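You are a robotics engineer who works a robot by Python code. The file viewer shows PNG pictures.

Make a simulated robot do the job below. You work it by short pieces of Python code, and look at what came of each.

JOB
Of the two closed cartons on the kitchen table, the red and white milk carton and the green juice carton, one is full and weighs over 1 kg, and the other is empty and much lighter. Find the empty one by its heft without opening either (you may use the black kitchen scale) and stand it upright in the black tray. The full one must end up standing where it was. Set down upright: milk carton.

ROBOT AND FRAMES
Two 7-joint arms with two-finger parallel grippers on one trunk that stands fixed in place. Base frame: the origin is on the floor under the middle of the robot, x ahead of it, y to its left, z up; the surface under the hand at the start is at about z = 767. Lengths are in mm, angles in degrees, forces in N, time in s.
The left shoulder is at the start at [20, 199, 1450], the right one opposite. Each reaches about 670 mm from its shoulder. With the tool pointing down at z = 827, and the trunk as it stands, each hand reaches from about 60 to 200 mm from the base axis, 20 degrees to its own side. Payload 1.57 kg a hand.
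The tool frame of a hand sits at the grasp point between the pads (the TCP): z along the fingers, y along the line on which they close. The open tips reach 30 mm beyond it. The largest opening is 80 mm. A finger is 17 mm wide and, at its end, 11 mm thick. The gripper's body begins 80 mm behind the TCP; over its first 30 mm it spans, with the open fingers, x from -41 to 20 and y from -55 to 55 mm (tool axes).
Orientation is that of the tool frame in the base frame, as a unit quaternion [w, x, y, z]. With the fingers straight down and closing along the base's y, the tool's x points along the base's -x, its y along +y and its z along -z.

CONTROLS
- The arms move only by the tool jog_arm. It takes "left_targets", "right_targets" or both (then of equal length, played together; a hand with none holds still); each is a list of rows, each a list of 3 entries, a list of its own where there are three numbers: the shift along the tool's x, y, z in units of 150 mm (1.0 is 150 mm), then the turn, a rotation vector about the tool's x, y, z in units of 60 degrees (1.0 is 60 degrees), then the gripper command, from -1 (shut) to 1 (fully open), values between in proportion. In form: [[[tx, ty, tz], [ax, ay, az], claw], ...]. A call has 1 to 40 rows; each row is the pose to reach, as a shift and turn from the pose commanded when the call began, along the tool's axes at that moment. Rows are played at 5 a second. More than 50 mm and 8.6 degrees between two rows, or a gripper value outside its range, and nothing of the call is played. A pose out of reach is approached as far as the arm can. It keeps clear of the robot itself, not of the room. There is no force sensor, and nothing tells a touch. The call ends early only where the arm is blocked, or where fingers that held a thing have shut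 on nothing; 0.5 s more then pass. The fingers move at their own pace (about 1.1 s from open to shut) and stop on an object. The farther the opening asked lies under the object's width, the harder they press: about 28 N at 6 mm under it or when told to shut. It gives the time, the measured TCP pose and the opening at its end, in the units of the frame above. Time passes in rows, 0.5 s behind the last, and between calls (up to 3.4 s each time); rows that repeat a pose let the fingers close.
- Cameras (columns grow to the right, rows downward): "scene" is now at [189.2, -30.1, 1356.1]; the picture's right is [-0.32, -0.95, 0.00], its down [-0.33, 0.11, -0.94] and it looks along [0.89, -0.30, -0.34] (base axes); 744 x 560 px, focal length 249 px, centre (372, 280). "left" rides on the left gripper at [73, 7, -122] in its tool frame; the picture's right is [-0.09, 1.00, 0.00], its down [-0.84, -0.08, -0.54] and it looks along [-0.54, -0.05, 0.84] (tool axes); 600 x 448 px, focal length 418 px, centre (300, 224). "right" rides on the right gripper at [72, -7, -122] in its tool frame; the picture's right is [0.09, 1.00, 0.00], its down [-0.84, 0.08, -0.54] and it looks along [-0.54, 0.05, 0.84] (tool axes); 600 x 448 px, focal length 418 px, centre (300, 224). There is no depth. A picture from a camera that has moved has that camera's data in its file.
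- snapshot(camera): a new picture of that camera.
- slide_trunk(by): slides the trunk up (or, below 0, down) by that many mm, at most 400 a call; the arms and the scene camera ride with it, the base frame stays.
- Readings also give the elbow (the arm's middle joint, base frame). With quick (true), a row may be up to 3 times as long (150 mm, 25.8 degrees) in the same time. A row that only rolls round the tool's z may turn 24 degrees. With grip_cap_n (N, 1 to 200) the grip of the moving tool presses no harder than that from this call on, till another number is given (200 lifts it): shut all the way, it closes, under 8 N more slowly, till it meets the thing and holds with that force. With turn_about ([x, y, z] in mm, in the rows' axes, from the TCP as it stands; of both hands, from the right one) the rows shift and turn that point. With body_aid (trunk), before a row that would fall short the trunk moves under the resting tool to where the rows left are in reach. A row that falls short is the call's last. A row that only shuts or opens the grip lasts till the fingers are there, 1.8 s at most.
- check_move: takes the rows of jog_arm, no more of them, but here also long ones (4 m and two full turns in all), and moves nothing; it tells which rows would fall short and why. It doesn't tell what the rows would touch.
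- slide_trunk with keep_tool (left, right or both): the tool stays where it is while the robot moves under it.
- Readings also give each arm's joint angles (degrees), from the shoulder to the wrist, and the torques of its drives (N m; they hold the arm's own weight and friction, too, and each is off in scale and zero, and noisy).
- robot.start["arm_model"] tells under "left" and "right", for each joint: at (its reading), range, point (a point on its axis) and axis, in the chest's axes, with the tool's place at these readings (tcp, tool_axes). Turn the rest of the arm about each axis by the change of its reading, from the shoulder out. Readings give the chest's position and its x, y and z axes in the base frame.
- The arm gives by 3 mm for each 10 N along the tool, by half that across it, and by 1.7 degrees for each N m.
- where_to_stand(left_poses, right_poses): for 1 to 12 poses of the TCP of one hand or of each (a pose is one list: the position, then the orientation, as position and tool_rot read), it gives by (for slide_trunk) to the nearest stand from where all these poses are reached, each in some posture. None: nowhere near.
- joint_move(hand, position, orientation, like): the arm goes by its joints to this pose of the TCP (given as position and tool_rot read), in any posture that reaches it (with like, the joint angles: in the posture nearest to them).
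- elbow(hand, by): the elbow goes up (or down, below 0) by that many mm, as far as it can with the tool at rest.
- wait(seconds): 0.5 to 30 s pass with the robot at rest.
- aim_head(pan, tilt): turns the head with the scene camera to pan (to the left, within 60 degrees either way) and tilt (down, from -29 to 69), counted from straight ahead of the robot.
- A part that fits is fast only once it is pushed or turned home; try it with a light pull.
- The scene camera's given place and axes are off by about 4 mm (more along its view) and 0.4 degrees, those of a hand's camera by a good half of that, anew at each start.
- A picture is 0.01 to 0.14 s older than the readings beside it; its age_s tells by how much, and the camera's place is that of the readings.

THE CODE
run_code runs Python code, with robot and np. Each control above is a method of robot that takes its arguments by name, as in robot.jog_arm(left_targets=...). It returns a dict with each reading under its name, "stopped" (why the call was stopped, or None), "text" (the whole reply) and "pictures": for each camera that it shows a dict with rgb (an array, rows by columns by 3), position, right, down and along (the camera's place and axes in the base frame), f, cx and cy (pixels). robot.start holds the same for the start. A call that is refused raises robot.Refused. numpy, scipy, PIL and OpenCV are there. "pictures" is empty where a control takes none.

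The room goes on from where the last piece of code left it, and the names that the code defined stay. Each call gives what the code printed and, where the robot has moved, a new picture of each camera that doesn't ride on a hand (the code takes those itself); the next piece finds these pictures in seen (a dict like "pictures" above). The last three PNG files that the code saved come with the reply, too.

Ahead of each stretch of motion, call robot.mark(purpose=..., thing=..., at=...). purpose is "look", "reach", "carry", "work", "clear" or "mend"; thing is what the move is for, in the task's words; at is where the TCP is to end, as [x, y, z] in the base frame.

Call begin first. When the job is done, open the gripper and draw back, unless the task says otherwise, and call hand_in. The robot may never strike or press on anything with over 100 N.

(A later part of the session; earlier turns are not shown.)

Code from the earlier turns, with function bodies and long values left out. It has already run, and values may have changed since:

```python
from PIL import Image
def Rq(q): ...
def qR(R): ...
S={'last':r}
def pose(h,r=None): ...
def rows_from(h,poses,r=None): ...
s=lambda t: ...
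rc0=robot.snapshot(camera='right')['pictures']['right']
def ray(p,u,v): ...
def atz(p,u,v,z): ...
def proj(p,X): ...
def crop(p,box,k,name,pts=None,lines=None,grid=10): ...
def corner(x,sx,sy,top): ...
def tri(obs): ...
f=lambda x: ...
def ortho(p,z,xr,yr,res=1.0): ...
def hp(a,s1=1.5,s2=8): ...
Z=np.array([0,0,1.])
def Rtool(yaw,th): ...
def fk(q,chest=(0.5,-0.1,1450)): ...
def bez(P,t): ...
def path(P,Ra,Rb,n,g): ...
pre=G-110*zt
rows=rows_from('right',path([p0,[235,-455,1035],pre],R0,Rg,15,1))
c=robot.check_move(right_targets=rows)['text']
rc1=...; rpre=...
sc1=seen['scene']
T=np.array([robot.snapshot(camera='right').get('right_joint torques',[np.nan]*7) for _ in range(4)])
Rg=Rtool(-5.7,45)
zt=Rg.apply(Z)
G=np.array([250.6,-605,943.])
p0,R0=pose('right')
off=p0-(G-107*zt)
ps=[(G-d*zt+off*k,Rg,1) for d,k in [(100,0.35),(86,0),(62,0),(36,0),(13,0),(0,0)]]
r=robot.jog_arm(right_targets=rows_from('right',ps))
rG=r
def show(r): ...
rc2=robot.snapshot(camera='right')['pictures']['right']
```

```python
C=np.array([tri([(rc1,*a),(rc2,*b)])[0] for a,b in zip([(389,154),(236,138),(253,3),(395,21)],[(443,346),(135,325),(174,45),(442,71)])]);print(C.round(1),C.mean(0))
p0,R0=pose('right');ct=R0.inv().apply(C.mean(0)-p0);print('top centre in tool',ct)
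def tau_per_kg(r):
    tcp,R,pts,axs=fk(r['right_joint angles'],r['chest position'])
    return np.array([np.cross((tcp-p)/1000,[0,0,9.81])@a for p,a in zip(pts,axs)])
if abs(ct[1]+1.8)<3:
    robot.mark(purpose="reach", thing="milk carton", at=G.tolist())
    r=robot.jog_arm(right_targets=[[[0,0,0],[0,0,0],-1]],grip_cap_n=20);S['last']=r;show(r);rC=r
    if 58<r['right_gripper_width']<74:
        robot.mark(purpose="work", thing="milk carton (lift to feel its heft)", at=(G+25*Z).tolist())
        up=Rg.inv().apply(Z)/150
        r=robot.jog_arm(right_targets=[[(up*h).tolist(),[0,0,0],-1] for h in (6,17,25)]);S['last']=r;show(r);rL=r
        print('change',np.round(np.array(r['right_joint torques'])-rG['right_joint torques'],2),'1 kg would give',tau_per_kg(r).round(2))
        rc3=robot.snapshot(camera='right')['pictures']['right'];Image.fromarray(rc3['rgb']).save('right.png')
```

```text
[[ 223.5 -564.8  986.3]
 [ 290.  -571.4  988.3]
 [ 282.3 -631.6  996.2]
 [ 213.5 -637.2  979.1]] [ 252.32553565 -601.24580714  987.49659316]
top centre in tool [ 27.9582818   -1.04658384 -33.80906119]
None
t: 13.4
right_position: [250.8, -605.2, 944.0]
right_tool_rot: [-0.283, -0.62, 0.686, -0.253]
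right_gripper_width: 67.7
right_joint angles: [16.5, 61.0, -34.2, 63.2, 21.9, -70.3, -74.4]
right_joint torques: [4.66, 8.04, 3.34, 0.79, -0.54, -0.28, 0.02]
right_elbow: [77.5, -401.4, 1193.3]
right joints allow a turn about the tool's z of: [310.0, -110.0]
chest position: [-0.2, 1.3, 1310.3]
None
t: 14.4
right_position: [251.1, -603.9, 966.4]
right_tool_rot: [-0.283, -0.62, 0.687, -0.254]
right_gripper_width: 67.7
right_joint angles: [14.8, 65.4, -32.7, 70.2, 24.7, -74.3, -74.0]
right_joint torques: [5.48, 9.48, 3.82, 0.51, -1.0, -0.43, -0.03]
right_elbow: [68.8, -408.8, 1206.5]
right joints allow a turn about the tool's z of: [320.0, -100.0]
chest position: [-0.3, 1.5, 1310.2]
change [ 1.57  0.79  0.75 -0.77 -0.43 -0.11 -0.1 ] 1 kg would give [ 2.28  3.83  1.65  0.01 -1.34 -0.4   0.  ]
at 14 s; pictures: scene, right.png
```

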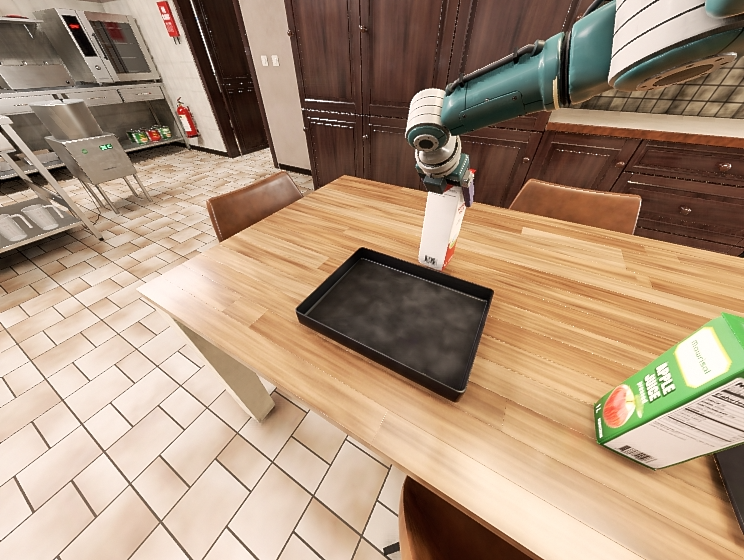

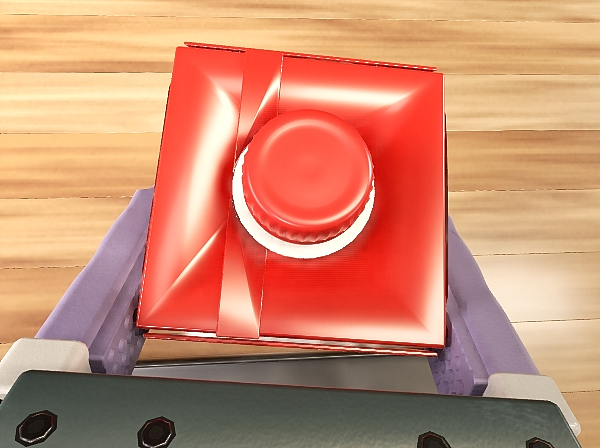

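```python
W=[]
for i in range(3):
    r=robot.wait(seconds=0.5);S['last']=r;W.append(r['right_joint torques']);print(r['t'],r['right_position'],r['right_joint torques'],r['left_joint torques'])
print(np.mean(W,0).round(2))
for x in (rpre,rG,rL): print(tau_per_kg(x).round(2),x['right_joint torques'])
sc3=robot.snapshot(camera='scene')['pictures']['scene']
crop(sc1,(395,160,495,290),6,'a.png');crop(sc3,(395,160,495,290),6,'b.png')
```

```text
14.9 [251.2, -604.0, 966.3] [5.28, 9.46, 3.98, 0.72, -0.91, -0.34, 0.01] [7.93, 1.2, 3.13, 0.92, 0.01, -0.06, -0.17]
15.4 [251.2, -603.9, 966.2] [4.88, 9.68, 4.03, 0.81, -0.95, -0.35, 0.05] [7.91, 1.29, 3.17, 0.97, 0.01, -0.07, -0.18]
15.9 [251.2, -603.9, 966.2] [5.28, 9.6, 3.74, 0.8, -0.93, -0.36, 0.01] [7.95, 1.29, 3.18, 0.89, 0.02, -0.06, -0.17]
[ 5.15  9.58  3.92  0.78 -0.93 -0.35  0.02]
[ 2.41  3.16  1.98  0.24 -1.33 -0.59  0.  ] [4.23, 8.01, 4.27, 1.25, -0.48, -0.23, 0.08]
[ 2.26  3.82  1.43  0.01 -1.31 -0.4   0.  ] [3.91, 8.69, 3.07, 1.28, -0.57, -0.32, 0.07]
[ 2.28  3.83  1.65  0.01 -1.34 -0.4   0.  ] [5.48, 9.48, 3.82, 0.51, -1.0, -0.43, -0.03]
at 16 s; pictures: scene, a.png, b.png
```

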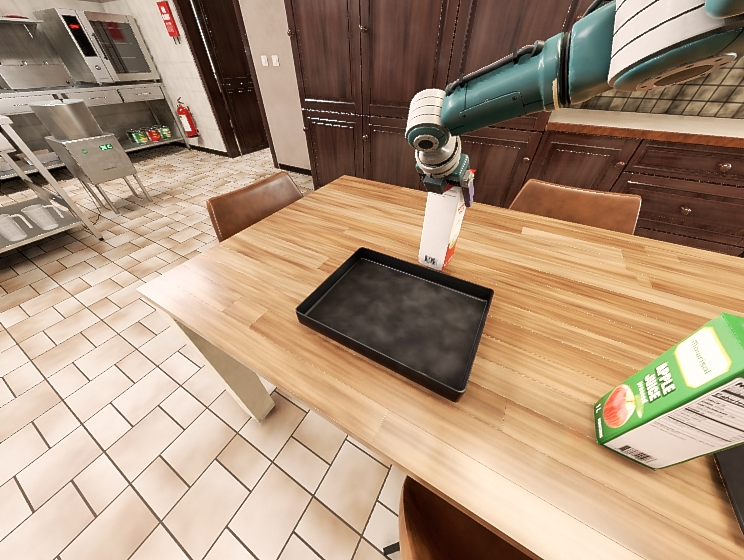

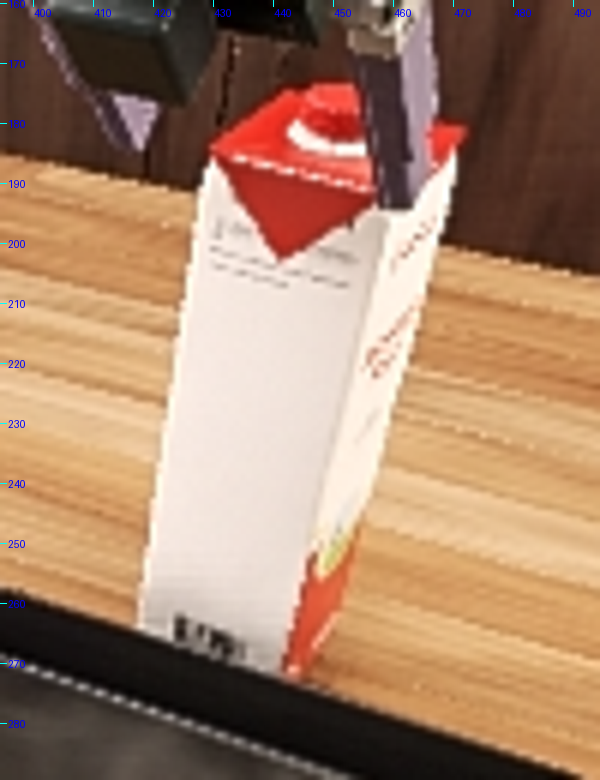

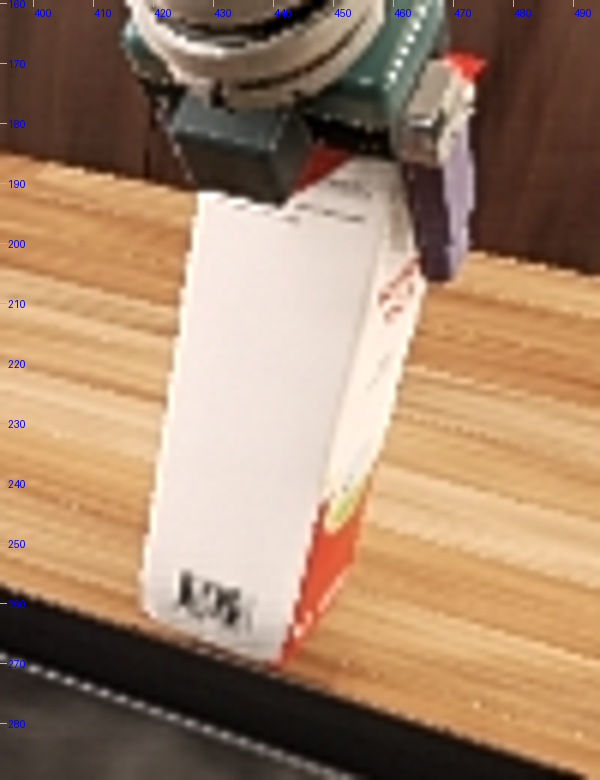

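```python
cur=G+25*Z
T=np.array([270,-425,G[2]+3])
h=T-G;h[2]=0
prof=[(0,35),(0.02,52),(0.10,66),(0.25,72),(0.44,73),(0.63,70),(0.80,61),(0.92,47),(0.985,31),(1,18),(1,10),(1,5.5),(1,3)]
rows=[[(Rg.inv().apply(G+h*k+Z*z-cur)/150).tolist(),[0,0,0],-1] for k,z in prof]
c=robot.check_move(right_targets=rows)['text'];print(c)
if 'every row' in c:
    robot.mark(purpose="carry", thing="milk carton (the empty one) into the black tray", at=T.tolist())
    r=robot.jog_arm(right_targets=rows);S['last']=r;show(r);rT=r;print(tau_per_kg(r).round(2))
    rc4=robot.snapshot(camera='right')['pictures']['right'];Image.fromarray(rc4['rgb']).save('right.png')
    sc4=robot.snapshot(camera='scene')['pictures']['scene'];crop(sc4,(330,180,470,360),5,'a.png')
```

```text
every row is in reach
None
t: 18.9
right_position: [272.2, -423.5, 947.8]
right_tool_rot: [-0.284, -0.62, 0.686, -0.254]
right_gripper_width: 67.7
right_joint angles: [19.2, 48.8, -42.7, 94.1, 13.5, -106.0, -55.2]
right_joint torques: [4.78, 5.16, 3.56, 2.15, -0.4, -0.28, 0.05]
right_elbow: [92.4, -366.4, 1155.4]
right joints allow a turn about the tool's z of: [280.0, -130.0]
chest position: [-0.3, 1.3, 1310.3]
[ 2.47  2.08  1.39  0.59 -1.14 -0.84  0.  ]
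at 19 s; pictures: scene, right.png, a.png
```

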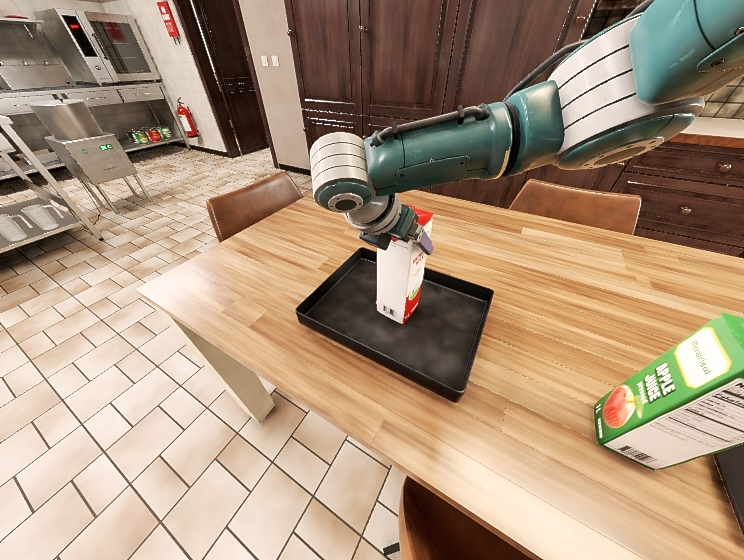

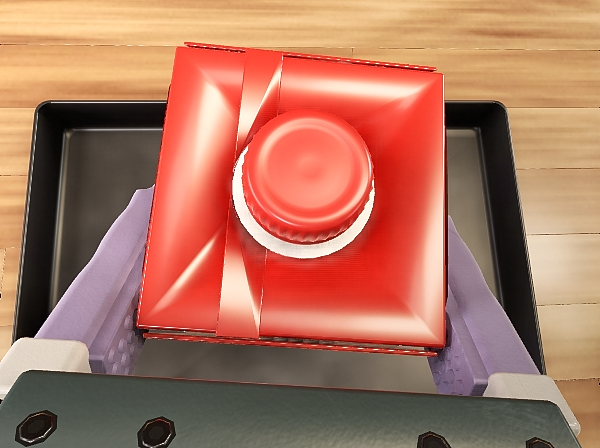

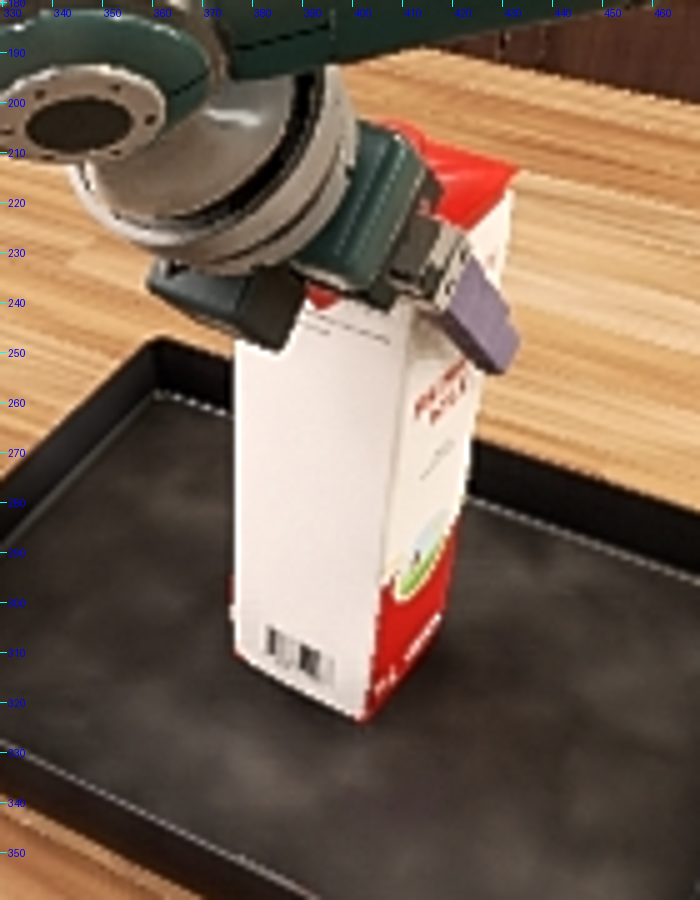

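```python
d=np.array([zt[0],zt[1],0]);d/=np.linalg.norm(d)
prof=[(4,8),(12,28),(22,57),(32,88),(39,114),(42,128)]
rows=[[[0,0,0],[0,0,0],1]]+[[(Rg.inv().apply(-d*b+Z*z)/150).tolist(),[0,0,0],1] for b,z in prof]
c=robot.check_move(right_targets=rows)['text'];print(c)
if 'every row' in c:
    robot.mark(purpose="clear", thing="milk carton", at=(T-42*d+128*Z).round(1).tolist())
    r=robot.jog_arm(right_targets=rows);S['last']=r;show(r);print(tau_per_kg(r).round(2))
    rc5=robot.snapshot(camera='right')['pictures']['right'];Image.fromarray(rc5['rgb']).save('right.png')
```

```text
every row is in reach
None
t: 21.3
right_position: [275.3, -383.5, 1071.4]
right_tool_rot: [-0.284, -0.62, 0.686, -0.256]
right_gripper_width: 79.9
right_joint angles: [79.9, 62.1, -100.0, 116.4, 55.7, -115.1, -30.0]
right_joint torques: [6.64, 0.92, 3.96, 0.39, -0.19, -0.59, -0.01]
right_elbow: [153.0, -397.3, 1280.3]
right joints allow a turn about the tool's z of: [200.0, -140.0]
chest position: [-0.4, 0.5, 1310.2]
[ 2.51  0.32  1.38 -0.05 -0.66 -1.26  0.  ]
at 21 s; pictures: scene, right.png
```

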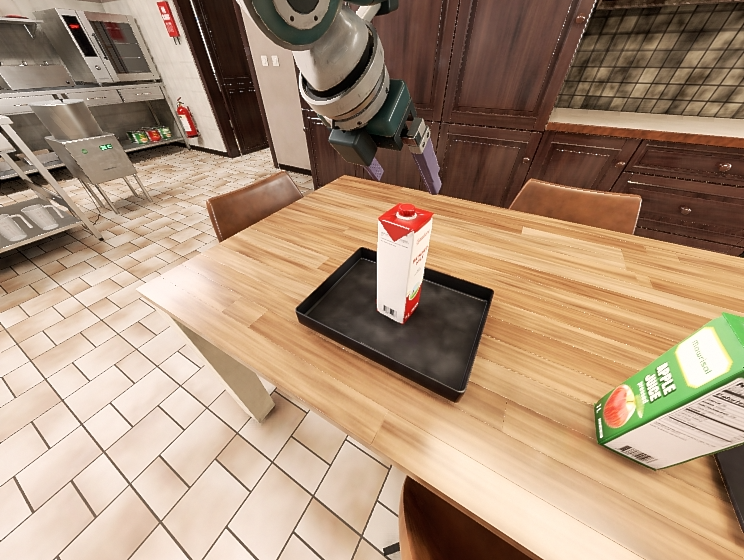

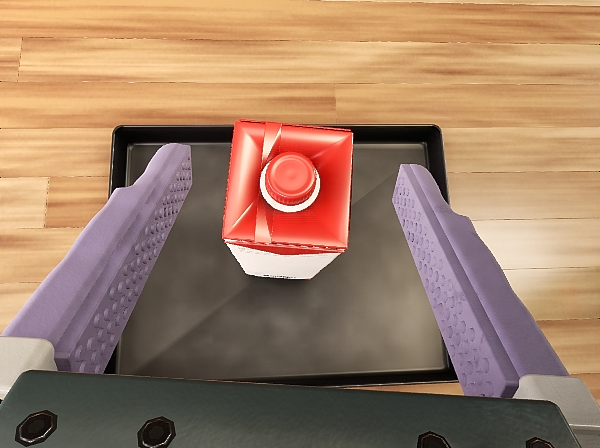

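Request:
hand_in()

```text
Handed in.
```

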